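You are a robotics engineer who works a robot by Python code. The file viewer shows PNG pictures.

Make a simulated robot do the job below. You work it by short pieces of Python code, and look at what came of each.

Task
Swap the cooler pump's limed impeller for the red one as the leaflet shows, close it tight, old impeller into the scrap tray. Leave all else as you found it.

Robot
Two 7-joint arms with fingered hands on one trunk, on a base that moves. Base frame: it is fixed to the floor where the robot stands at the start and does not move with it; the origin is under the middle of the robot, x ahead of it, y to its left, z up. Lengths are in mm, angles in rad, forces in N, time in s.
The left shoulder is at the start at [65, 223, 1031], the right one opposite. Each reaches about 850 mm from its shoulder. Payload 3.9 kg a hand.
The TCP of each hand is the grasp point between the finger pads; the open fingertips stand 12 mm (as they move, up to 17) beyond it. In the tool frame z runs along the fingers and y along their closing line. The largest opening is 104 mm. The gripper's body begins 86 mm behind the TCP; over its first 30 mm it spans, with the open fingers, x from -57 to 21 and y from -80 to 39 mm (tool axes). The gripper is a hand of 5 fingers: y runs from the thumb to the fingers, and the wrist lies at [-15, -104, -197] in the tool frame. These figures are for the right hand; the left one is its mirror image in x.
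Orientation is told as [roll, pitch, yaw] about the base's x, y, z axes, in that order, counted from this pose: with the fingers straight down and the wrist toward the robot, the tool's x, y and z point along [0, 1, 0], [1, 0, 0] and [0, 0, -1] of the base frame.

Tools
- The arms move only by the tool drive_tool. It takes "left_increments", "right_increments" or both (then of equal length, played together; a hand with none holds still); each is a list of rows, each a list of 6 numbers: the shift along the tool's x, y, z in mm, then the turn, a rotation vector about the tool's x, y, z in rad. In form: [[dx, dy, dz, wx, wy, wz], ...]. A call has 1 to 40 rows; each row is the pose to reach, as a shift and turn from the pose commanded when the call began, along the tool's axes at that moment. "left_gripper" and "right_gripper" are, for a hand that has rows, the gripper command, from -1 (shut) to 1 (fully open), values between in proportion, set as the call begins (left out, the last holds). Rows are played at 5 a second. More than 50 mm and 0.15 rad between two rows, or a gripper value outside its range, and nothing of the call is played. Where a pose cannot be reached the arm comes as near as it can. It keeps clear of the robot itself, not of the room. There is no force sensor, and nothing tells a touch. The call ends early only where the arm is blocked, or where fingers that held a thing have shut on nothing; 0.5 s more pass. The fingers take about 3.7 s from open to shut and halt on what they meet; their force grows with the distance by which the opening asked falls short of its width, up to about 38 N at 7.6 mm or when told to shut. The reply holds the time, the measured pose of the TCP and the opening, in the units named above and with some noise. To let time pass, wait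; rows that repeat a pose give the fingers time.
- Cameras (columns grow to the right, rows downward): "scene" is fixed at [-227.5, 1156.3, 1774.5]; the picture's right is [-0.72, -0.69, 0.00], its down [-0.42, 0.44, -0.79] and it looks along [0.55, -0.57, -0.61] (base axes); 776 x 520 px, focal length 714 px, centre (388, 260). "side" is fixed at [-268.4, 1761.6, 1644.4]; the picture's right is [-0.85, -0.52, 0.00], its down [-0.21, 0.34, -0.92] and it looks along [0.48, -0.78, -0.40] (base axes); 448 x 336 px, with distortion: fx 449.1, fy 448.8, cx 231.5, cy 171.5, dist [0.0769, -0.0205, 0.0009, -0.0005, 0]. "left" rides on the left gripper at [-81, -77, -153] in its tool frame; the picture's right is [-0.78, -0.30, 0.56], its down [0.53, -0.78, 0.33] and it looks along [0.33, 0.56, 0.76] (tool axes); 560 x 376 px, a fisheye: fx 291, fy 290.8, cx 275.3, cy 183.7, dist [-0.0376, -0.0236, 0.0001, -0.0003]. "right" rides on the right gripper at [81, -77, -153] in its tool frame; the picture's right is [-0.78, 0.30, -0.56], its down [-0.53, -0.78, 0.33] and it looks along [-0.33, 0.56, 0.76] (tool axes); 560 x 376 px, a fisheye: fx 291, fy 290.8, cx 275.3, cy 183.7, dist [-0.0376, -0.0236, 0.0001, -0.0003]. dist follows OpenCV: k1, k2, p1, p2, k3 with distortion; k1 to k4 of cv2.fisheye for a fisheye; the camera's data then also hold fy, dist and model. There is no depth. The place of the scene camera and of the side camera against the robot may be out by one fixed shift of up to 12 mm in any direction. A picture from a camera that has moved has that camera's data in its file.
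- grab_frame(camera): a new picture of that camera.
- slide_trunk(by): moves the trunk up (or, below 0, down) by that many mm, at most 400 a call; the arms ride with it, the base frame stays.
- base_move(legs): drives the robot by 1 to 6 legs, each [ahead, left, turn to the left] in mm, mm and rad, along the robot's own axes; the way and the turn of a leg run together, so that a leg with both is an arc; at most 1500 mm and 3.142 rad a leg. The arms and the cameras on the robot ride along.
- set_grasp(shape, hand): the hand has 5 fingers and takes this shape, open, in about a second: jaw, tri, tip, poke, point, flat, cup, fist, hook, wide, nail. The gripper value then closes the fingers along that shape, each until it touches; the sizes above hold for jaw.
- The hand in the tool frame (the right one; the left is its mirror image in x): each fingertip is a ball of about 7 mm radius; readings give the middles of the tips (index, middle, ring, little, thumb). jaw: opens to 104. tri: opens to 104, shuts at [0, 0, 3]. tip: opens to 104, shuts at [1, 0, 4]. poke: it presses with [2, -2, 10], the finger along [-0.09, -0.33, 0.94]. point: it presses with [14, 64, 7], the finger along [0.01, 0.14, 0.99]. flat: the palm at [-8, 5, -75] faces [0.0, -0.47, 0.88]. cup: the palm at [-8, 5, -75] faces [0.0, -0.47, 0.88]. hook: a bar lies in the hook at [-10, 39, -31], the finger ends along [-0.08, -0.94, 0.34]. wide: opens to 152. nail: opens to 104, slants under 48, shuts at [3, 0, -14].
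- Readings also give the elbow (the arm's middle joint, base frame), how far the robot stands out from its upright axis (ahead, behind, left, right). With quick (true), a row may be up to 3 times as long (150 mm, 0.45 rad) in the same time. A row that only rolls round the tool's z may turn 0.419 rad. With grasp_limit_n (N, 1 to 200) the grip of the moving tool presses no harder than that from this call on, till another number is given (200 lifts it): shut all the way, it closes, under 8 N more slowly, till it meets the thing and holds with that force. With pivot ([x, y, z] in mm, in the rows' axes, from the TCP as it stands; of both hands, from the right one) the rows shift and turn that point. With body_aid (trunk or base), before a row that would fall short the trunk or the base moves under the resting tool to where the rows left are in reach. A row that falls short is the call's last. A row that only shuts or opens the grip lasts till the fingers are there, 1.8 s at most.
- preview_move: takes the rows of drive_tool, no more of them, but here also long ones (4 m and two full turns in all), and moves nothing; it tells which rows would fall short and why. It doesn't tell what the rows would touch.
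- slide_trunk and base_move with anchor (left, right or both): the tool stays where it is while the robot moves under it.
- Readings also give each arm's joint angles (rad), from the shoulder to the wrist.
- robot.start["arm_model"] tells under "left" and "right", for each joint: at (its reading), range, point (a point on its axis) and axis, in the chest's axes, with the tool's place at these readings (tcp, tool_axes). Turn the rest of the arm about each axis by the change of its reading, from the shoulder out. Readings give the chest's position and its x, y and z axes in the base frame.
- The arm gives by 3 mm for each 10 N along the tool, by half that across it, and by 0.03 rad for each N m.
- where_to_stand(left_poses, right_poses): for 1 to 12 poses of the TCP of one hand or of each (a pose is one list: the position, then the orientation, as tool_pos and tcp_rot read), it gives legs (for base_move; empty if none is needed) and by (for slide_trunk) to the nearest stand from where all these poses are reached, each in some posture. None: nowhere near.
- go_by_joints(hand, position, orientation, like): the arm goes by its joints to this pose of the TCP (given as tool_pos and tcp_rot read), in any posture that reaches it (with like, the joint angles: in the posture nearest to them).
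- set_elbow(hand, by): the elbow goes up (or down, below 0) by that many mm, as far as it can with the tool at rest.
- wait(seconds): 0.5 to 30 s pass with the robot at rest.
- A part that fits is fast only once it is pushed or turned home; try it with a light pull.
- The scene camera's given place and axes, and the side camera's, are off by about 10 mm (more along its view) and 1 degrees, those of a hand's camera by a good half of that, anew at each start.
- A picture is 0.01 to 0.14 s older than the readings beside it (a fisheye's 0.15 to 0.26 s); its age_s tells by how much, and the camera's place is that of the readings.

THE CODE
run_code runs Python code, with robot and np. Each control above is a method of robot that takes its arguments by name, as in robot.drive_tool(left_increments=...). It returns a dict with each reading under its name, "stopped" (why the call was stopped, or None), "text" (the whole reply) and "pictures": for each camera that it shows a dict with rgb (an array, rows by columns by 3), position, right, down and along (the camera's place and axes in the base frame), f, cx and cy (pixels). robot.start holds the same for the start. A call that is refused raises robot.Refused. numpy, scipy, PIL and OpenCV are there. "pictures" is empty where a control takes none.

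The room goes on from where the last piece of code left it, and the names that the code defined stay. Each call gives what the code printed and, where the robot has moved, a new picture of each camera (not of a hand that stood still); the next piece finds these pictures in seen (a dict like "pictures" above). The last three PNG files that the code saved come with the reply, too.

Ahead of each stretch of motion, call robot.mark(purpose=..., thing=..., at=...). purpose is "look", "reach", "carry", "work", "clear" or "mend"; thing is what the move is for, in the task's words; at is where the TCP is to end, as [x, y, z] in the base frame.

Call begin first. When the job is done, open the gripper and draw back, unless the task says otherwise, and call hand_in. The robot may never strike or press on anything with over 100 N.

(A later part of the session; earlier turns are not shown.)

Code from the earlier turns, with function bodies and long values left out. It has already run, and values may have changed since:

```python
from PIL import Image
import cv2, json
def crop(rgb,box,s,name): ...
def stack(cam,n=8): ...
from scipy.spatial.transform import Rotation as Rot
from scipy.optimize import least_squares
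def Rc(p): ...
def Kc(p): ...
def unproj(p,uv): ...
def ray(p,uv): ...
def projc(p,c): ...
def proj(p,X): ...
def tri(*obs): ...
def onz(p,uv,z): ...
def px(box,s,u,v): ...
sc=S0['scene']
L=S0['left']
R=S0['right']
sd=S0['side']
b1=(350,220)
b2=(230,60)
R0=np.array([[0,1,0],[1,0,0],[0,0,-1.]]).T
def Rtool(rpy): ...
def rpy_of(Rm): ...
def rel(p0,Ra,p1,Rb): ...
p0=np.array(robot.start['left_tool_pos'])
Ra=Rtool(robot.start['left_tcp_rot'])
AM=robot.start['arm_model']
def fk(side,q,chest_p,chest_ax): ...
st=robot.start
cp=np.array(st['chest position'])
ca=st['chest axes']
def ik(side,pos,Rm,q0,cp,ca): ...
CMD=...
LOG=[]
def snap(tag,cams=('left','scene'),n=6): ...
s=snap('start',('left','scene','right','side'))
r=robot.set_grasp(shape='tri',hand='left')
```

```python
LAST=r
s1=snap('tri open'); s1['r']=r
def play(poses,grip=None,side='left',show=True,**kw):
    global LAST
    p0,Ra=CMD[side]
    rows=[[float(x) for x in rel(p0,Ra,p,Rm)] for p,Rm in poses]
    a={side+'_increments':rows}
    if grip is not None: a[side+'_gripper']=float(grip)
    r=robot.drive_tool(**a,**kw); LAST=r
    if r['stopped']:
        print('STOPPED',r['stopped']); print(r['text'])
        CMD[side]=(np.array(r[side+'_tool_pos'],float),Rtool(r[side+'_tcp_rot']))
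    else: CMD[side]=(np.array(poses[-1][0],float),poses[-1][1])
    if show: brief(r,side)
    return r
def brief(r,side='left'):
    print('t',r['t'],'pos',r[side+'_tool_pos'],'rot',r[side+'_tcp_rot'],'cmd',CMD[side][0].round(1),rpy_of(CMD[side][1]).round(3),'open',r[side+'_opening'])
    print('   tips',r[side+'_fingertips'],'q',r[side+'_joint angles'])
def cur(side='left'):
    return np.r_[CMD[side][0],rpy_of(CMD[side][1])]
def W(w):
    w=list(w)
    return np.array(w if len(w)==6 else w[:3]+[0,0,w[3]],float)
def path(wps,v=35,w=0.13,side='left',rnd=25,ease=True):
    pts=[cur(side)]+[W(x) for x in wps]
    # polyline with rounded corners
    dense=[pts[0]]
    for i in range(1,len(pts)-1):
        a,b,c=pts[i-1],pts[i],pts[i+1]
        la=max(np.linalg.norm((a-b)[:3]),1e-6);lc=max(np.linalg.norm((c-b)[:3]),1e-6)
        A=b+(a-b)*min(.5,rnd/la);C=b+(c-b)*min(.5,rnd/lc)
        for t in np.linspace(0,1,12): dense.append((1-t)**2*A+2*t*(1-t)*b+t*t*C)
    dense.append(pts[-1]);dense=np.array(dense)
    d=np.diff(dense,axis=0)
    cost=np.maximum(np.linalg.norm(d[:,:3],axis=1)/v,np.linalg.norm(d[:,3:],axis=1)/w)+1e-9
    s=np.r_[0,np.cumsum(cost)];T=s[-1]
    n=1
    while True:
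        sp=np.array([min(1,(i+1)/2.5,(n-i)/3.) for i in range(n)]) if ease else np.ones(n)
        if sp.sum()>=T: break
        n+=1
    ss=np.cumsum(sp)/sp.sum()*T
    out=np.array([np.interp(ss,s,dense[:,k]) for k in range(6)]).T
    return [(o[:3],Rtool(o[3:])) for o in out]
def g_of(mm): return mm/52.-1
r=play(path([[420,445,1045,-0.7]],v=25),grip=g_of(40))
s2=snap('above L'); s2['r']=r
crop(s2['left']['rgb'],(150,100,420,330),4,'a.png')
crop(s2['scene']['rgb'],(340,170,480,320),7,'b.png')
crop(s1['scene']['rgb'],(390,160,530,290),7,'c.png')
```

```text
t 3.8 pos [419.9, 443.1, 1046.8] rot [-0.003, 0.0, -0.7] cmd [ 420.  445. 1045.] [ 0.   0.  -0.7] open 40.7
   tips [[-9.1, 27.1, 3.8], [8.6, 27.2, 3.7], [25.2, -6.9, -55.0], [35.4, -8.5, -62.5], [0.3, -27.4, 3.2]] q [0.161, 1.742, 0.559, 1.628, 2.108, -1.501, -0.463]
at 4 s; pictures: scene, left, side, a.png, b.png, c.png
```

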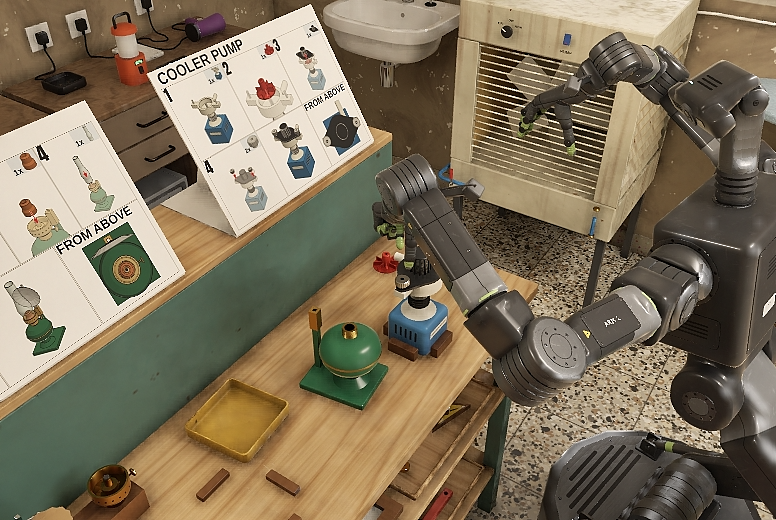

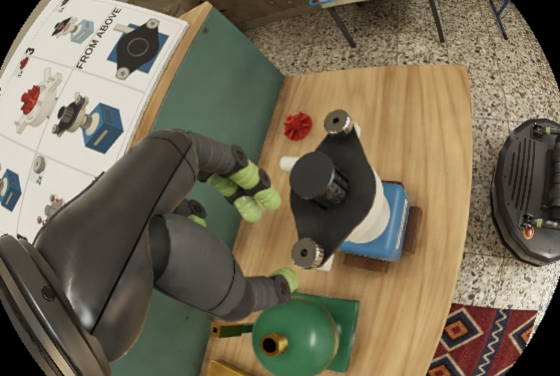

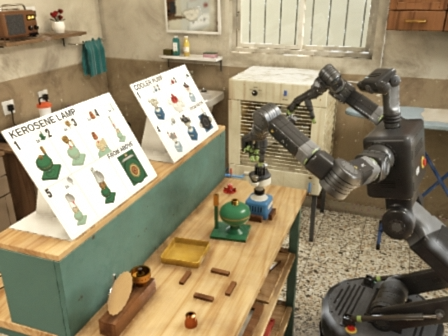

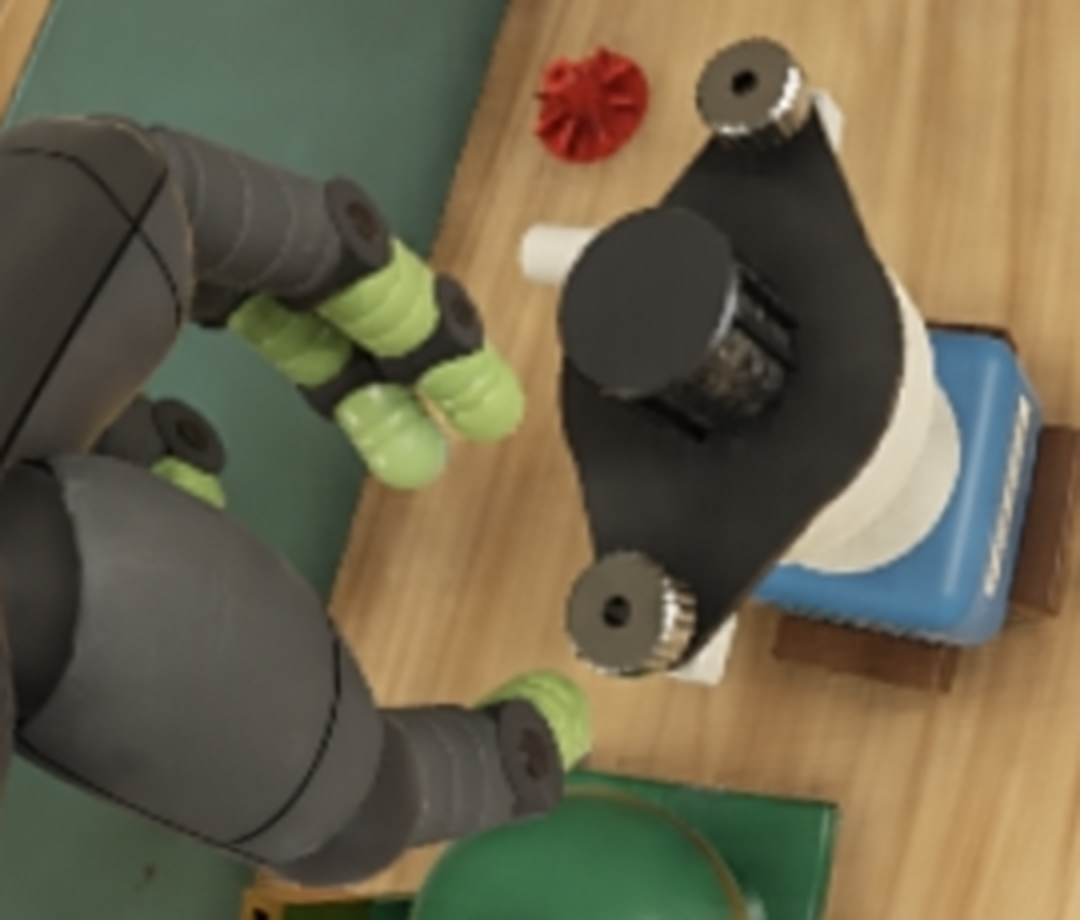

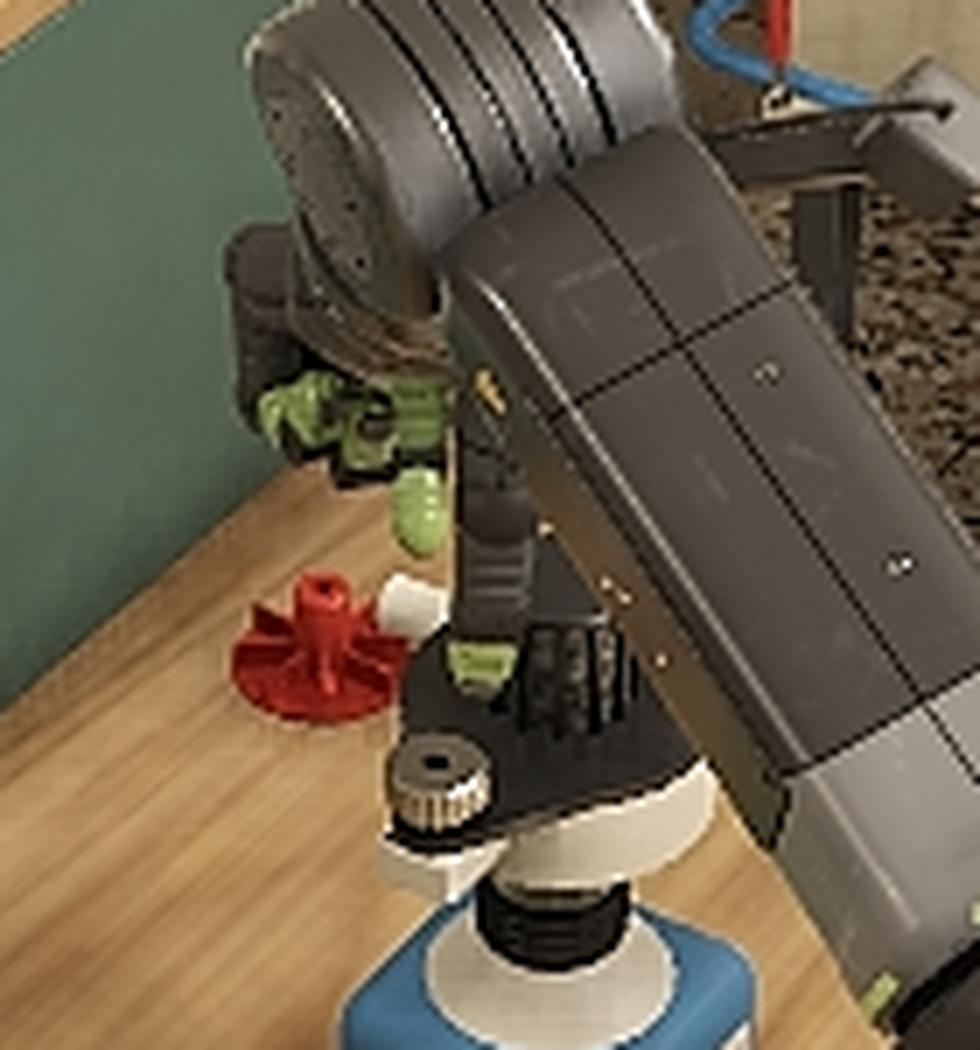

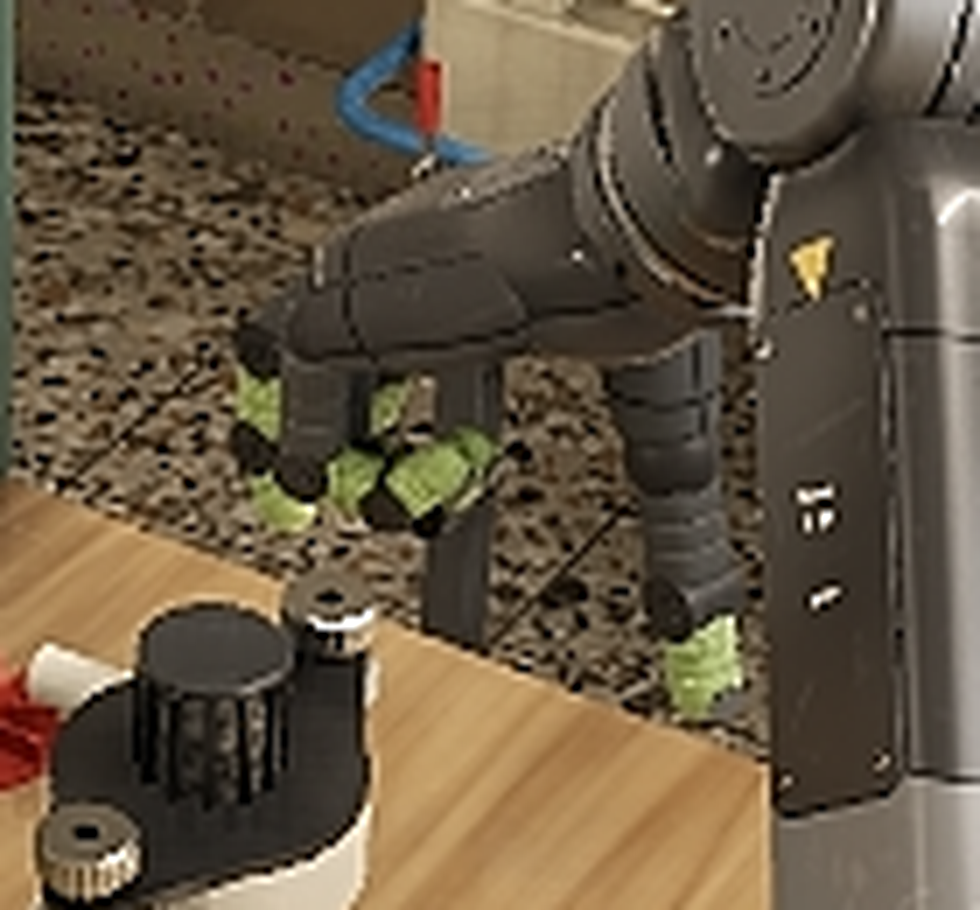

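```python
def virt(p,uv,fov=30,size=900,up=None):
    c=unproj(p,uv)[0]
    u=np.array([0,-1,0.]) if up is None else Rc(p).T@np.array(up,float)
    x=np.cross(-u,c);x/=np.linalg.norm(x);y=np.cross(c,x)
    g=np.linspace(-1,1,size)*np.tan(np.radians(fov/2));X,Y=np.meshgrid(g,g)
    d=X.reshape(-1,1)*x+Y.reshape(-1,1)*y+c
    m=projc(p,d).reshape(size,size,2).astype(np.float32)
    return cv2.remap(p['rgb'],m[...,0],m[...,1],cv2.INTER_CUBIC)
Image.fromarray(virt(s2['left'],(80,95),42,1100,up=[0,0,1])).save('a.png')
def toolpose(r,side='left'): return np.array(r[side+'_tool_pos'],float),Rtool(r[side+'_tcp_rot'])
for s in (s1,s2):
    p,Rm=toolpose(s['r']);c=s['left']
    print(Rm.T@(c['position']-p),(Rm.T@Rc(c)).T.round(4).tolist())
def over(p,box,sc_,pts=(),circ=(),lines=(),name=None):
    im=np.array(Image.fromarray(p['rgb']).crop(box).resize((int((box[2]-box[0])*sc_),int((box[3]-box[1])*sc_)),Image.BICUBIC))
    T=lambda uv:(np.array(uv)-box[:2]+.5)*sc_-.5
    for uv in pts: cv2.drawMarker(im,tuple(T(uv).round().astype(int).tolist()),(255,0,255),cv2.MARKER_CROSS,12,1)
    for uv,rad in circ: cv2.circle(im,tuple(T(uv).round().astype(int).tolist()),int(rad*sc_),(255,0,255),1)
    for l in lines: cv2.polylines(im,[(T(l)*16).round().astype(np.int32)],False,(0,255,255),1,cv2.LINE_AA,4)
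    if name: Image.fromarray(im).save(name)
    return im
def ball(c,X,rad=7):
    d=X-c['position'];d/=np.linalg.norm(d);a=np.cross(d,[0,0,1.]);a/=np.linalg.norm(a);b=np.cross(d,a)
    t=np.linspace(0,2*np.pi,40)[:,None];return proj(c,X+rad*(a*np.cos(t)+b*np.sin(t)))
for s,nm,box in ((s1,'b.png',(190,130,340,360)),(s2,'c.png',(200,140,340,320))):
    p,Rm=toolpose(s['r']);c=s['left']
    X=[p+Rm@np.array(s['r']['left_fingertips'][i]) for i in (0,1,4)]
    print(proj(c,X))
    over(c,box,6,pts=proj(c,X),lines=[ball(c,x) for x in X],name=nm)
```

```text
[ -81.158  -77.448 -152.029] [[-0.7766, -0.2937, 0.5573], [0.5335, -0.7773, 0.3335], [0.3353, 0.5563, 0.7604]]
[ -82.451  -77.634 -151.853] [[-0.7749, -0.2955, 0.5587], [0.535, -0.7773, 0.331], [0.3365, 0.5554, 0.7604]]
[[263.628 163.464]
 [246.38  176.125]
 [305.1   321.428]]
[[274.113 197.207]
 [254.857 209.842]
 [287.659 274.826]]
at 4 s; pictures: a.png, b.png, c.png
```

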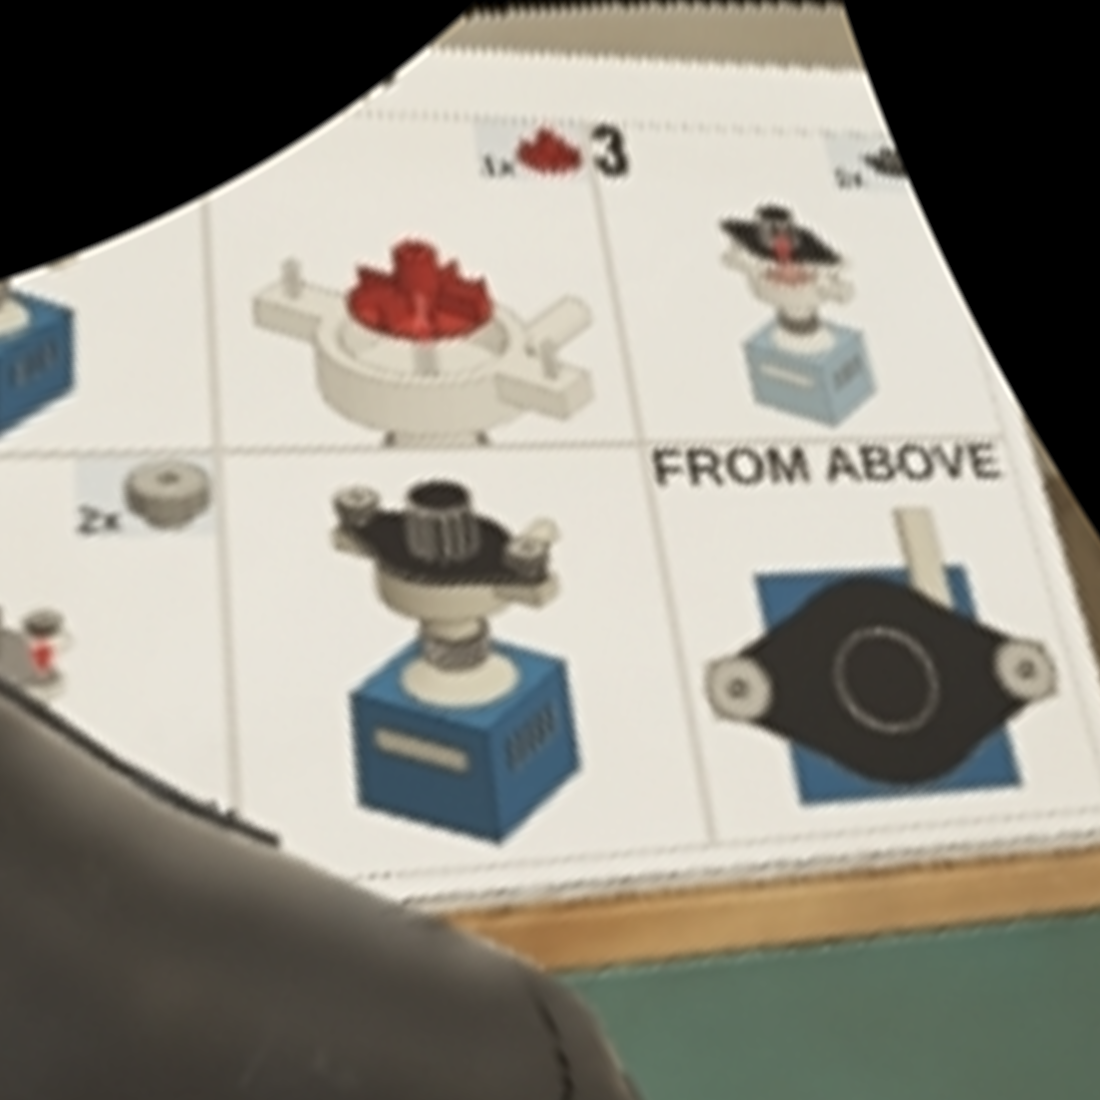

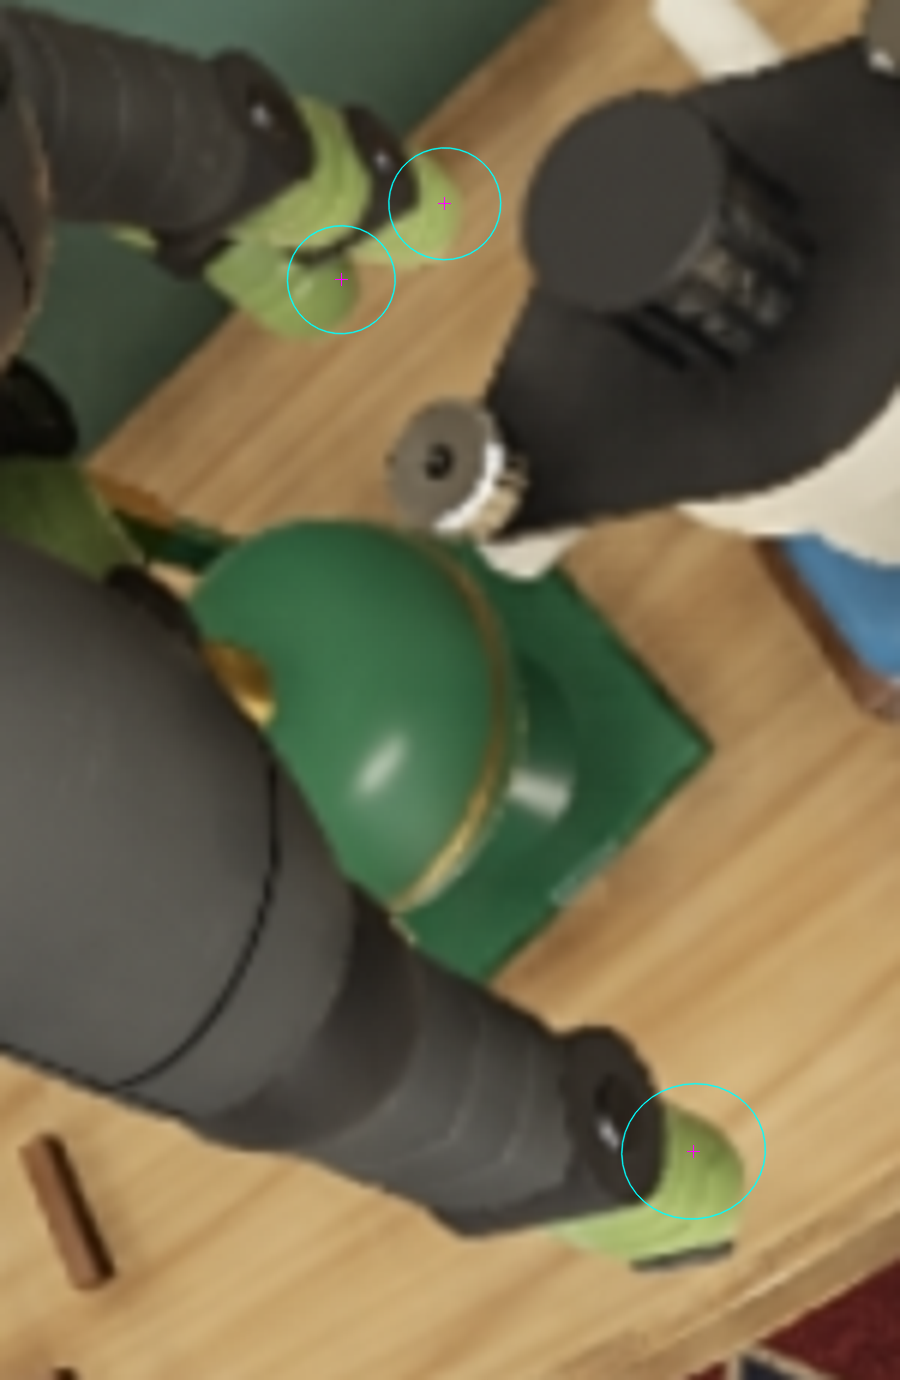

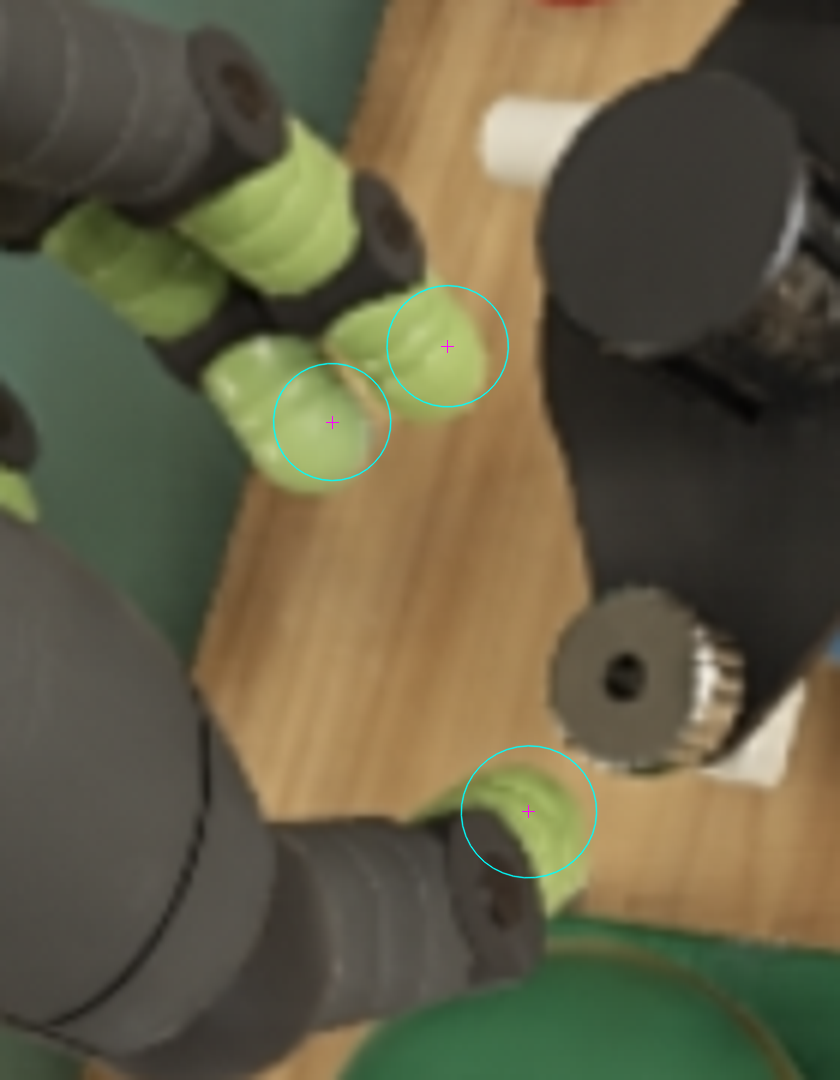

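```python
def ortho(p,z,x0,x1,y0,y1,res):
    xs=np.arange(x1,x0,-res);ys=np.arange(y1,y0,-res)
    Y,X=np.meshgrid(ys,xs)
    m=proj(p,np.c_[X.ravel(),Y.ravel(),np.full(X.size,z)]).reshape(X.shape+(2,)).astype(np.float32)
    return cv2.remap(p['rgb'],m[...,0],m[...,1],cv2.INTER_CUBIC)
def ortn(M):
    u,_,v=np.linalg.svd(M);return u@v
for s in (LOG[0],s1,s2):
    c=s['left'];print(c['position'],Rc(c).T.round(4).tolist())
print(seen['left']['position'],s2['r']['pictures'].keys(),s2['left']['poss'])
ims=[ortho(c,812,250,750,50,750,1.25) for c in (s1['left'],s2['left'],s1['scene'],LOG[0]['right'])]
Image.fromarray(np.vstack([np.hstack(ims[:2]),np.hstack(ims[2:])])).save('a.png')
ims=[ortho(c,0,-500,1300,-1300,900,4) for c in (s1['left'],s2['left'],s1['scene'],LOG[0]['right'])]
Image.fromarray(np.vstack([np.hstack(ims[:2]),np.hstack(ims[2:])])).save('b.png')
ims=[ortho(c,1000,395,465,305,470,.15) for c in (s1['left'],s2['left'],s1['scene'])]
Image.fromarray(np.vstack(ims)).save('c.png')
```

```text
[ 261.5  317.4 1237.5] [[-0.2971, -0.7765, -0.5557], [-0.7773, 0.5348, -0.3316], [0.5546, 0.3334, -0.7624]]
[ 261.5  317.6 1237.9] [[-0.2975, -0.7771, -0.5546], [-0.7776, 0.5344, -0.3315], [0.5539, 0.3327, -0.7633]]
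[ 307.7  430.4 1198.9] [[-0.7263, -0.4036, -0.5564], [-0.2505, 0.9092, -0.3326], [0.6401, -0.1022, -0.7614]]
[ 307.7  430.4 1198.9] dict_keys([]) [[ 307.7  430.4 1198.9]
 [ 307.7  430.4 1198.9]
 [ 307.7  430.4 1198.9]
 [ 307.7  430.4 1198.9]
 [ 307.7  430.4 1198.9]
 [ 307.7  430.4 1198.9]]
at 4 s; pictures: a.png, b.png, c.png
```

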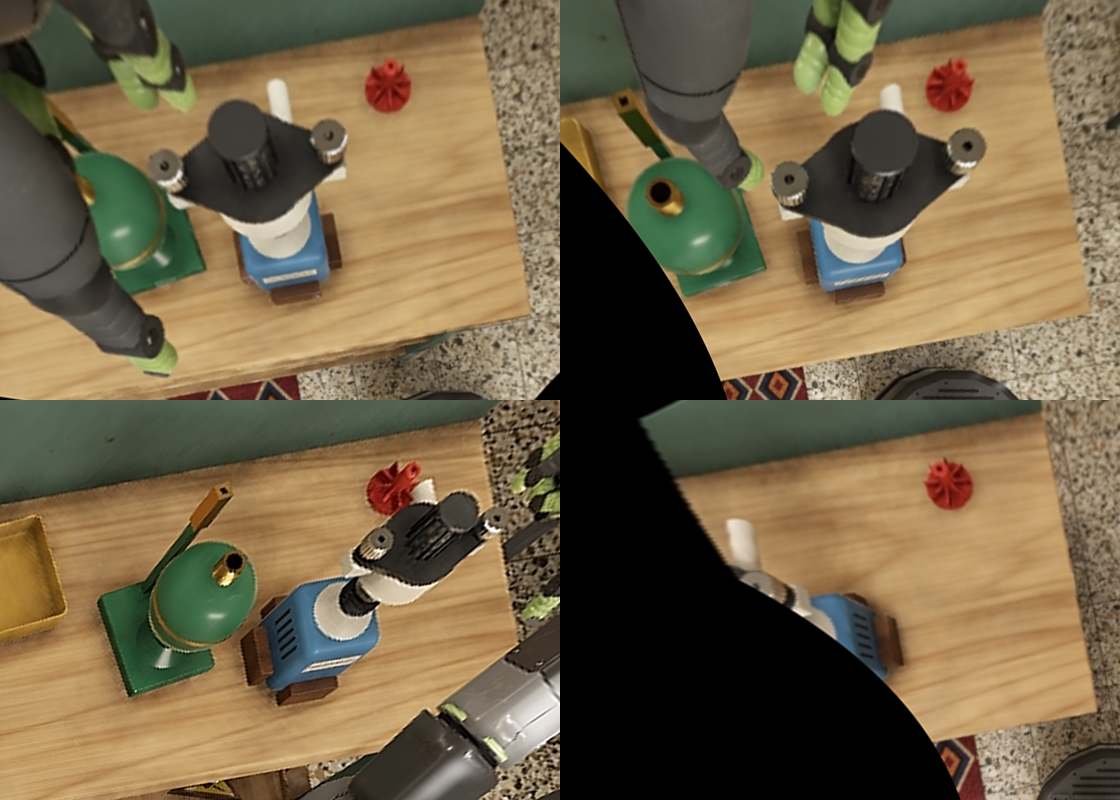

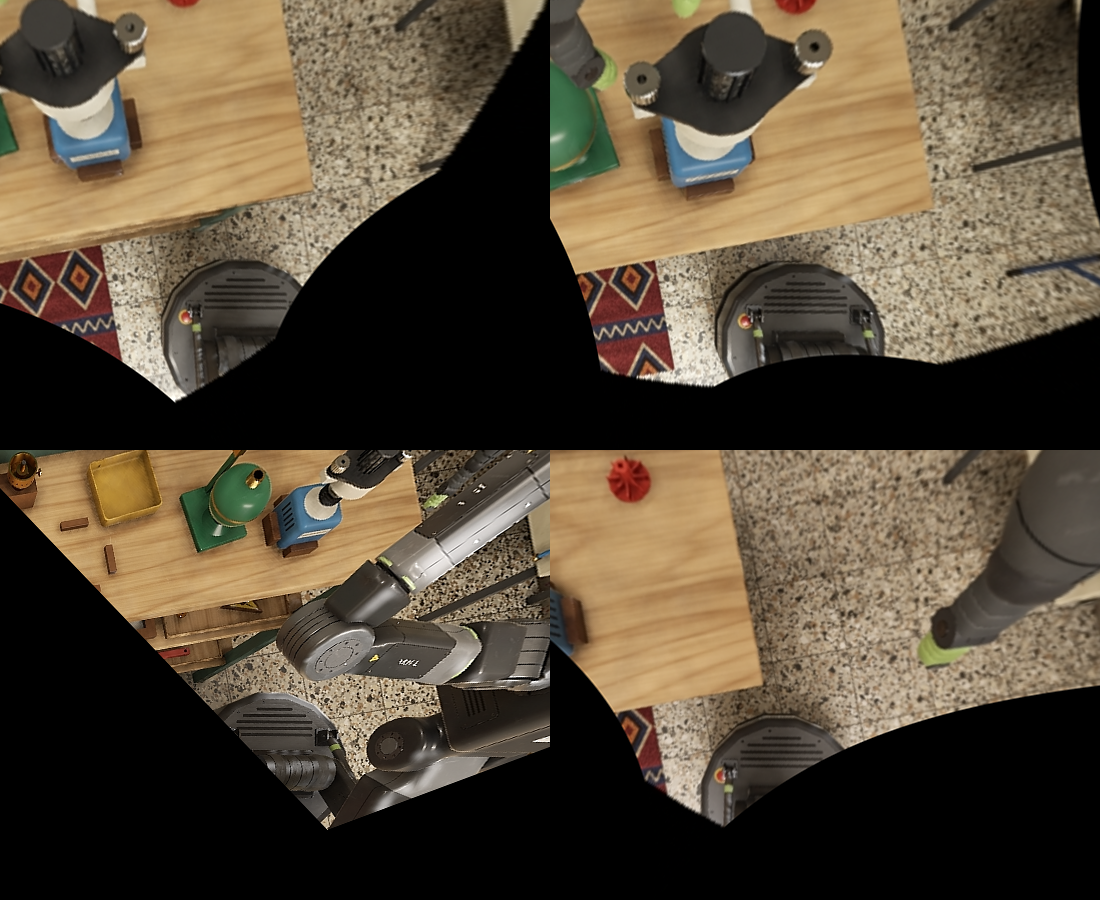

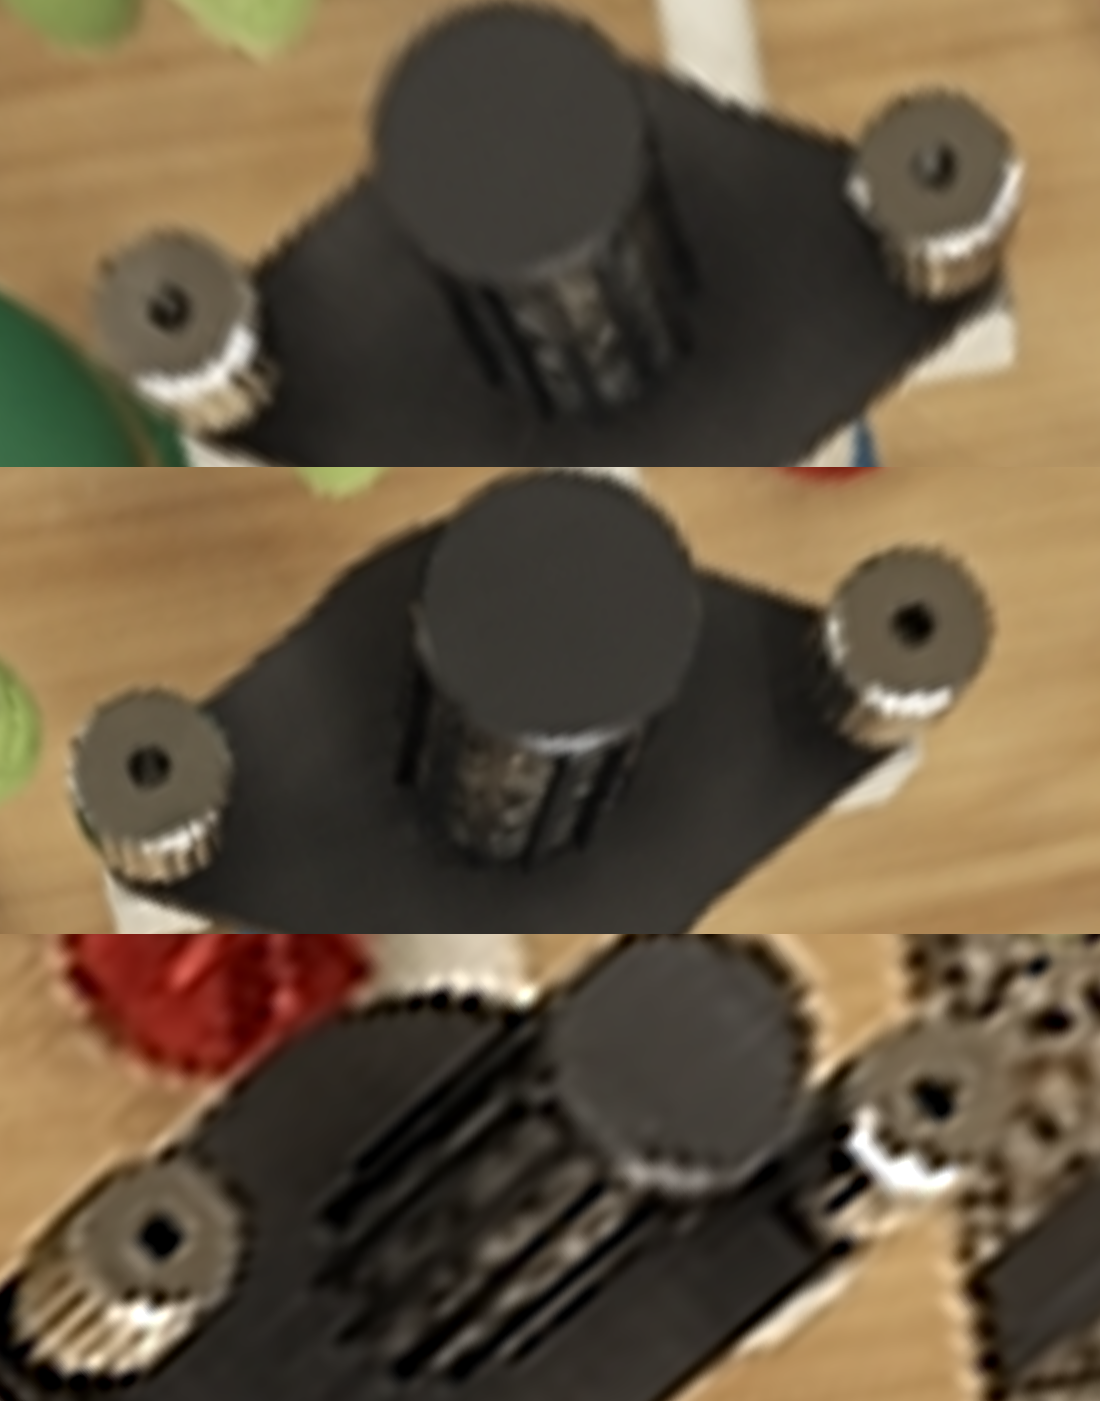

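```python
CAMT=np.array([-81.,-77.3,-152.7]);CAMR=ortn(np.array([[-0.7765,-0.2971,0.5560],[0.5350,-0.7773,0.3315],[0.3334,0.5548,0.7622]]).T)
def match_plane(A,B,z,box,res,win=41,step=25,srch=10,thr=.7):
    x0,x1,y0,y1=box
    def prep(p):
        o=ortho(p,z,*box,res);g=cv2.cvtColor(o,cv2.COLOR_RGB2GRAY).astype(np.float32)
        return cv2.GaussianBlur(g,(0,0),1.)-cv2.GaussianBlur(g,(0,0),6),o
    a,oa=prep(A);b,ob=prep(B);h=win//2;out=[]
    def ok(o,i,j):
        w=o[i-h:i+h+1,j-h:j+h+1].astype(float)
        if (w.sum(2)<8).any(): return False
        if z>100:
            return ((w[...,0]>130)&(w[...,0]-w[...,2]>45)&(w[...,1]>90)).mean()>.995
        return ((w[...,0]>140)&(w[...,0]-w[...,2]>65)&(w[...,1]>100)).mean()<.05
    for i in range(h+srch,a.shape[0]-h-srch,step):
        for j in range(h+srch,a.shape[1]-h-srch,step):
            if not(ok(oa,i,j) and ok(ob,i,j)): continue
            m=cv2.matchTemplate(b[i-h-srch:i+h+srch+1,j-h-srch:j+h+srch+1],a[i-h:i+h+1,j-h:j+h+1],cv2.TM_CCOEFF_NORMED)
            k,l=np.unravel_index(m.argmax(),m.shape)
            if m.max()<thr or min(k,l)<1 or max(k,l)>2*srch-1: continue
            gr=np.array([m[k+1,l]-m[k-1,l],m[k,l+1]-m[k,l-1]])/2
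            H=np.array([[m[k+1,l]+m[k-1,l]-2*m[k,l],0],[0,m[k,l+1]+m[k,l-1]-2*m[k,l]]]);H[0,1]=H[1,0]=(m[k+1,l+1]+m[k-1,l-1]-m[k+1,l-1]-m[k-1,l+1])/4
            if np.linalg.eigvalsh(-H).min()<(.004 if z>100 else .02): continue
            d=-np.linalg.solve(H,gr)
            if abs(d).max()>1.2: continue
            XA=[x1-i*res,y1-j*res,z];XB=[x1-(i+k-srch+d[0])*res,y1-(j+l-srch+d[1])*res,z]
            out.append((proj(A,XA)[0],proj(B,XB)[0]))
    return np.array(out).reshape(-1,2,2)
V={'s1':s1['left'],'s2':s2['left'],'scene':s2['scene'],'right':LOG[0]['right']}
PM=[]
def addm(a,b):
    for z,box,res,kw in ((0,(-500,1300,-1300,1500),3,dict(win=31,step=22,srch=14)),(812,(250,750,50,1000),1.,dict(win=51,step=20,srch=10))):
        m=match_plane(V[a],V[b],z,box,res,**kw);print(a,b,z,len(m),end='; ')
        if len(m): PM.append((a,b,z,unproj(V[a],m[:,0]),m[:,1]))
for a,b in (('s1','s2'),('s1','scene'),('s2','scene'),('s1','right'),('s2','right'),('right','scene')): addm(a,b)
def opx(c,u,v,z=1000,x1=465,y1=470,res=.15): return proj(c,[x1-v*res,y1-u*res,z])[0]
PT={'nutL':{'s1':opx(V['s1'],170,307),'s2':opx(V['s2'],149,766-467),'scene':opx(V['scene'],160,1237-934)},
    'nutR':{'s1':opx(V['s1'],934,166),'s2':opx(V['s2'],912,624-467),'scene':opx(V['scene'],935,1099-934)},
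    'cap':{'s1':opx(V['s1'],510,139),'s2':opx(V['s2'],562,607-467),'scene':opx(V['scene'],682,1060-934)},
    'red':{'s1':px(b2,5,631,104),'right':px((0,20),5,580,291),'scene':px(b1,7,254,236)}}
X0={'nutL':[420,445,1000],'nutR':[440,330,1000],'cap':[430,387,1020],'red':[638,263,842]}
# fingertip centres seen in the picture (tool position, pixel)
FT=[([-9.1,27.1,3.8],px((200,140),6,427,361)),([8.6,27.2,3.7],px((200,140),6,310,436)),([0.3,-27.4,3.2],px((200,140),6,520,830)))]
def corr(p,d):
    q=dict(p);Rm=ortn(Rc(p));q['position']=p['position']+Rm@d[:3];Rm=Rm@Rot.from_rotvec(d[3:]*1e-3).as_matrix()
    q['right'],q['down'],q['along']=Rm.T;return q
def BA(ftw=1/1.2,verbose=True):
    global HE,SCD,TZ,XS,VC
    lv=[k for k in V if k not in('scene','right')];pn=list(PT)
    def unpack(x):
        C={'scene':corr(V['scene'],x[6:12]),'right':corr(V['right'],x[12:18])}
        for i,k in enumerate(lv): C[k]=corr(V[k],x[:6]+x[19+6*i:25+6*i])
        o=19+6*len(lv);return C,{n:x[o+3*i:o+3*i+3] for i,n in enumerate(pn)}
    def f(x,rep=False):
        C,Xs=unpack(x);res=[x[:3]/4,x[3:6]/8,x[6:9]/10,x[9:12]/14,x[12:15]/4,x[15:18]/8]
        res.append((x[19:19+6*len(lv)].reshape(-1,6)/[.4,.4,.4,1.2,1.2,1.2]).ravel())
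        for a,b,z,d,uv in PM:
            zz=x[18] if z>100 else 0;D=d@Rc(C[a]).T;o=C[a]['position'];X=o+D*((zz-o[2])/D[:,2])[:,None]
            e=proj(C[b],X)-uv
            if rep and verbose>1: print(a,b,z,len(e),np.median(np.linalg.norm(e,axis=1)).round(2),end='; ')
            e=e.ravel()/(.7 if z>100 else .4);res.append(np.sign(e)*np.sqrt(np.log1p(e*e)))
        for n in pn:
            for k,uv in PT[n].items():
                e=proj(C[k],Xs[n])[0]-uv;res.append(e/.25)
                if rep and verbose>1: print(n,k,e.round(2),end='; ')
        ct=corr(dict(V['s1'],position=CAMT,right=CAMR[:,0],down=CAMR[:,1],along=CAMR[:,2]),x[:6])
        for X,uv in FT:
            e=proj(ct,X)[0]-uv;res.append(e*ftw)
            if rep: print('ft',e.round(2),end='; ')
        return np.concatenate(res)
    x0=np.r_[np.zeros(18),812,np.zeros(6*len(lv)),np.concatenate([X0[n] for n in pn])]
    s=least_squares(f,x0);x=s.x;f(x,True)
    sg=np.sqrt(np.diag(np.linalg.inv(s.jac.T@s.jac)))
    HE=x[:6];SCD=x[6:12];TZ=x[18];VC,XS=unpack(x)
    print('\nHE',HE,sg[:6],'\nscene',SCD,'right',x[12:18],'table',TZ,sg[18]);print(x[19:19+6*len(lv)].reshape(-1,6))
    for i,n in enumerate(pn): print(n,XS[n],sg[19+6*len(lv)+3*i:][:3])
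BA(1e-3,2);BA()
```

```text
Traceback (most recent call last):
  File "code9", line 43
    FT=[([-9.1,27.1,3.8],px((200,140),6,427,361)),([8.6,27.2,3.7],px((200,140),6,310,436)),([0.3,-27.4,3.2],px((200,140),6,520,830)))]
                                                                                                                                    ^
SyntaxError: closing parenthesis ')' does not match opening parenthesis '['
at 4 s; pictures: none, as the robot has not moved
```

```python
CAMT=np.array([-81.,-77.3,-152.7]);CAMR=ortn(np.array([[-0.7765,-0.2971,0.5560],[0.5350,-0.7773,0.3315],[0.3334,0.5548,0.7622]]).T)
def match_plane(A,B,z,box,res,win=41,step=25,srch=10,thr=.7):
    x0,x1,y0,y1=box
    def prep(p):
        o=ortho(p,z,*box,res);g=cv2.cvtColor(o,cv2.COLOR_RGB2GRAY).astype(np.float32)
        return cv2.GaussianBlur(g,(0,0),1.)-cv2.GaussianBlur(g,(0,0),6),o
    a,oa=prep(A);b,ob=prep(B);h=win//2;out=[]
    def ok(o,i,j):
        w=o[i-h:i+h+1,j-h:j+h+1].astype(float)
        if (w.sum(2)<8).any(): return False
        if z>100:
            return ((w[...,0]>130)&(w[...,0]-w[...,2]>45)&(w[...,1]>90)).mean()>.995
        return ((w[...,0]>140)&(w[...,0]-w[...,2]>65)&(w[...,1]>100)).mean()<.05
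    for i in range(h+srch,a.shape[0]-h-srch,step):
        for j in range(h+srch,a.shape[1]-h-srch,step):
            if not(ok(oa,i,j) and ok(ob,i,j)): continue
            m=cv2.matchTemplate(b[i-h-srch:i+h+srch+1,j-h-srch:j+h+srch+1],a[i-h:i+h+1,j-h:j+h+1],cv2.TM_CCOEFF_NORMED)
            k,l=np.unravel_index(m.argmax(),m.shape)
            if m.max()<thr or min(k,l)<1 or max(k,l)>2*srch-1: continue
            gr=np.array([m[k+1,l]-m[k-1,l],m[k,l+1]-m[k,l-1]])/2
            H=np.array([[m[k+1,l]+m[k-1,l]-2*m[k,l],0],[0,m[k,l+1]+m[k,l-1]-2*m[k,l]]]);H[0,1]=H[1,0]=(m[k+1,l+1]+m[k-1,l-1]-m[k+1,l-1]-m[k-1,l+1])/4
            if np.linalg.eigvalsh(-H).min()<(.004 if z>100 else .02): continue
            d=-np.linalg.solve(H,gr)
            if abs(d).max()>1.2: continue
            XA=[x1-i*res,y1-j*res,z];XB=[x1-(i+k-srch+d[0])*res,y1-(j+l-srch+d[1])*res,z]
            out.append((proj(A,XA)[0],proj(B,XB)[0]))
    return np.array(out).reshape(-1,2,2)
V={'s1':s1['left'],'s2':s2['left'],'scene':s2['scene'],'right':LOG[0]['right']}
PM=[]
def addm(a,b):
    for z,box,res,kw in ((0,(-500,1300,-1300,1500),3,dict(win=31,step=22,srch=14)),(812,(250,750,50,1000),1.,dict(win=51,step=20,srch=10))):
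        m=match_plane(V[a],V[b],z,box,res,**kw);print(a,b,z,len(m),end='; ')
        if len(m): PM.append((a,b,z,unproj(V[a],m[:,0]),m[:,1]))
for a,b in (('s1','s2'),('s1','scene'),('s2','scene'),('s1','right'),('s2','right'),('right','scene')): addm(a,b)
def opx(c,u,v,z=1000,x1=465,y1=470,res=.15): return proj(c,[x1-v*res,y1-u*res,z])[0]
PT={'nutL':{'s1':opx(V['s1'],170,307),'s2':opx(V['s2'],149,766-467),'scene':opx(V['scene'],160,1237-934)},
    'nutR':{'s1':opx(V['s1'],934,166),'s2':opx(V['s2'],912,624-467),'scene':opx(V['scene'],935,1099-934)},
    'cap':{'s1':opx(V['s1'],510,139),'s2':opx(V['s2'],562,607-467),'scene':opx(V['scene'],682,1060-934)},
    'red':{'s1':px(b2,5,631,104),'right':px((0,20),5,580,291),'scene':px(b1,7,254,236)}}
X0={'nutL':[420,445,1000],'nutR':[440,330,1000],'cap':[430,387,1020],'red':[638,263,842]}
FT=[([-9.1,27.1,3.8],px((200,140),6,427,361)),([8.6,27.2,3.7],px((200,140),6,310,436)),([0.3,-27.4,3.2],px((200,140),6,520,830))]
def corr(p,d):
    q=dict(p);Rm=ortn(Rc(p));q['position']=p['position']+Rm@d[:3];Rm=Rm@Rot.from_rotvec(d[3:]*1e-3).as_matrix()
    q['right'],q['down'],q['along']=Rm.T;return q
def BA(ftw=1/1.2,verbose=True):
    global HE,SCD,TZ,XS,VC
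    lv=[k for k in V if k not in('scene','right')];pn=list(PT)
    def unpack(x):
        C={'scene':corr(V['scene'],x[6:12]),'right':corr(V['right'],x[12:18])}
        for i,k in enumerate(lv): C[k]=corr(V[k],x[:6]+x[19+6*i:25+6*i])
        o=19+6*len(lv);return C,{n:x[o+3*i:o+3*i+3] for i,n in enumerate(pn)}
    def f(x,rep=False):
        C,Xs=unpack(x);res=[x[:3]/4,x[3:6]/8,x[6:9]/10,x[9:12]/14,x[12:15]/4,x[15:18]/8]
        res.append((x[19:19+6*len(lv)].reshape(-1,6)/[.4,.4,.4,1.2,1.2,1.2]).ravel())
        for a,b,z,d,uv in PM:
            zz=x[18] if z>100 else 0;D=d@Rc(C[a]).T;o=C[a]['position'];X=o+D*((zz-o[2])/D[:,2])[:,None]
            e=proj(C[b],X)-uv
            if rep and verbose>1: print(a,b,z,len(e),np.median(np.linalg.norm(e,axis=1)).round(2),end='; ')
            e=e.ravel()/(.7 if z>100 else .4);res.append(np.sign(e)*np.sqrt(np.log1p(e*e)))
        for n in pn:
            for k,uv in PT[n].items():
                e=proj(C[k],Xs[n])[0]-uv;res.append(e/.25)
                if rep and verbose>1: print(n,k,e.round(2),end='; ')
        ct=corr(dict(V['s1'],position=CAMT,right=CAMR[:,0],down=CAMR[:,1],along=CAMR[:,2]),x[:6])
        for X,uv in FT:
            e=proj(ct,X)[0]-uv;res.append(e*ftw)
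            if rep: print('ft',e.round(2),end='; ')
        return np.concatenate(res)
    x0=np.r_[np.zeros(18),812,np.zeros(6*len(lv)),np.concatenate([X0[n] for n in pn])]
    s=least_squares(f,x0);x=s.x;f(x,True)
    sg=np.sqrt(np.diag(np.linalg.inv(s.jac.T@s.jac)))
    HE=x[:6];SCD=x[6:12];TZ=x[18];VC,XS=unpack(x)
    print('\nHE',HE,sg[:6],'\nscene',SCD,'right',x[12:18],'table',TZ,sg[18]);print(x[19:19+6*len(lv)].reshape(-1,6))
    for i,n in enumerate(pn): print(n,XS[n],sg[19+6*len(lv)+3*i:][:3])
BA(1e-3,2);BA()
```

```text
s1 s2 0 88; s1 s2 812 51; s1 scene 0 12; s1 scene 812 14; s2 scene 0 8; s2 scene 812 10; s1 right 0 115; s1 right 812 68; s2 right 0 93; s2 right 812 42; right scene 0 17; right scene 812 18; s1 s2 0 88 0.09; s1 s2 812 51 0.18; s1 scene 0 12 0.11; s1 scene 812 14 0.17; s2 scene 0 8 0.05; s2 scene 812 10 0.15; s1 right 0 115 0.07; s1 right 812 68 0.16; s2 right 0 93 0.14; s2 right 812 42 0.22; right scene 0 17 0.09; right scene 812 18 0.14; nutL s1 [-0.08  0.07]; nutL s2 [ 0.01 -0.11]; nutL scene [-0.03  0.09]; nutR s1 [-0.05  0.07]; nutR s2 [ 0.   -0.15]; nutR scene [-0.09  0.15]; cap s1 [ 0.07 -0.07]; cap s2 [0.11 0.15]; cap scene [-0.13 -0.32]; red s1 [-0.27 -0.2 ]; red right [-0.08  0.31]; red scene [-0.01 -0.02]; ft [ 2.63 -1.77]; ft [ 2.91 -1.71]; ft [ 0.98 -2.34]; 
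HE [ 0.857 -2.533 -0.293 -9.424  3.573  2.496] [1.594 1.09  2.182 2.656 1.981 3.486] 
scene [ -2.925   8.652 -18.345   2.74   -0.928  -3.901] right [-5.077  4.664  1.356  1.213  1.978 -0.288] table 802.9922835205365 1.8371562012681297
[[-0.127 -0.178 -0.285 -0.09  -0.317  0.223]
 [ 0.136  0.153  0.282 -0.122  0.398 -0.167]]
nutL [423.047 447.498 991.522] [1.1   0.992 2.193]
nutR [444.678 328.999 991.72 ] [0.957 0.92  2.213]
cap [ 433.409  387.859 1012.241] [0.982 0.928 2.224]
red [639.851 264.274 836.688] [1.277 1.375 2.01 ]
ft [ 0.73 -0.54]; ft [ 0.92 -0.41]; ft [-0.91 -0.33]; 
HE [ 2.011 -3.099  1.499 -8.559  4.339  3.194] [0.536 0.731 1.475 2.453 1.935 3.247] 
scene [ -3.733   8.903 -14.198   2.692   0.181  -3.382] right [-5.658  5.19   2.989  0.337  2.646  0.242] table 801.9806035473975 1.038214028090165
[[ 0.055  0.002 -0.455 -0.369 -0.283  0.226]
 [-0.134  0.167  0.421 -0.192  0.155 -0.209]]
nutL [423.545 446.205 990.176] [0.87  0.595 1.232]
nutR [444.966 327.959 990.452] [0.813 0.651 1.272]
cap [ 433.804  386.694 1010.89 ] [0.793 0.589 1.242]
red [639.719 263.061 835.634] [1.092 1.167 1.249]
at 4 s; pictures: none, as the robot has not moved
```

```python
BA(1/2.)
def ctool(p): return corr(dict(p,position=CAMT,right=CAMR[:,0],down=CAMR[:,1],along=CAMR[:,2]),HE)
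ct=ctool(s2['left'])
def onx(c,uv,x):
    o,d=ray(c,uv);return o+d*(x-o[0])/d[0]
print('idx DIP',onx(ct,px((200,140),6,392,226),-17),'PIP',onx(ct,px((200,140),6,238,90),-19))
print('thumb IP',onx(ct,px((200,140),6,500,892),-9))
print('ring DIP',onx(ct,px((150,100),4,187,432),20))
def circ3(c,X,rad,n=60):
    t=np.linspace(0,2*np.pi,n);return proj(c,np.array(X)+rad*np.c_[np.cos(t),np.sin(t),0*t])
def ovl(c,box,s,name):
    ls=[]
    for n in('nutL','nutR'):
        ls+= [circ3(c,XS[n],12.5),circ3(c,XS[n]-[0,0,10],12.5)]
    ls+=[circ3(c,XS['cap'],19.5),circ3(c,XS['cap']-[0,0,35],19.5),circ3(c,XS['cap']-[0,0,35],40)]
    over(c,box,s,lines=ls,name=name)
ovl(corr(s1['scene'],SCD),(385,235,455,305),14,'a.png');ovl(VC['s2'],(270,100,400,280),6,'b.png')
```

```text
ft [ 1.02 -0.91]; ft [ 1.23 -0.81]; ft [-0.69 -0.88]; 
HE [ 1.884 -2.97   1.081 -9.072  3.984  2.583] [0.746 0.838 1.638 2.519 1.959 3.333] 
scene [ -2.918   8.976 -15.134   2.717  -0.511  -3.852] right [-5.507  5.051  2.721  0.848  2.303 -0.313] table 802.1513448134918 1.1833903527658973
[[ 0.001 -0.033 -0.412 -0.305 -0.29   0.24 ]
 [-0.066  0.153  0.389 -0.17   0.214 -0.191]]
nutL [423.312 446.496 990.415] [0.937 0.706 1.408]
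nutR [444.849 328.203 990.671] [0.852 0.731 1.443]
cap [ 433.629  386.961 1011.128] [0.846 0.688 1.422]
red [639.726 263.456 835.813] [1.123 1.231 1.381]
idx DIP [-17.     34.221 -11.244] PIP [-19.     38.461 -38.097]
thumb IP [ -9.    -39.756 -20.825]
ring DIP [ 20.     23.048 -40.866]
at 4 s; pictures: a.png, b.png
```

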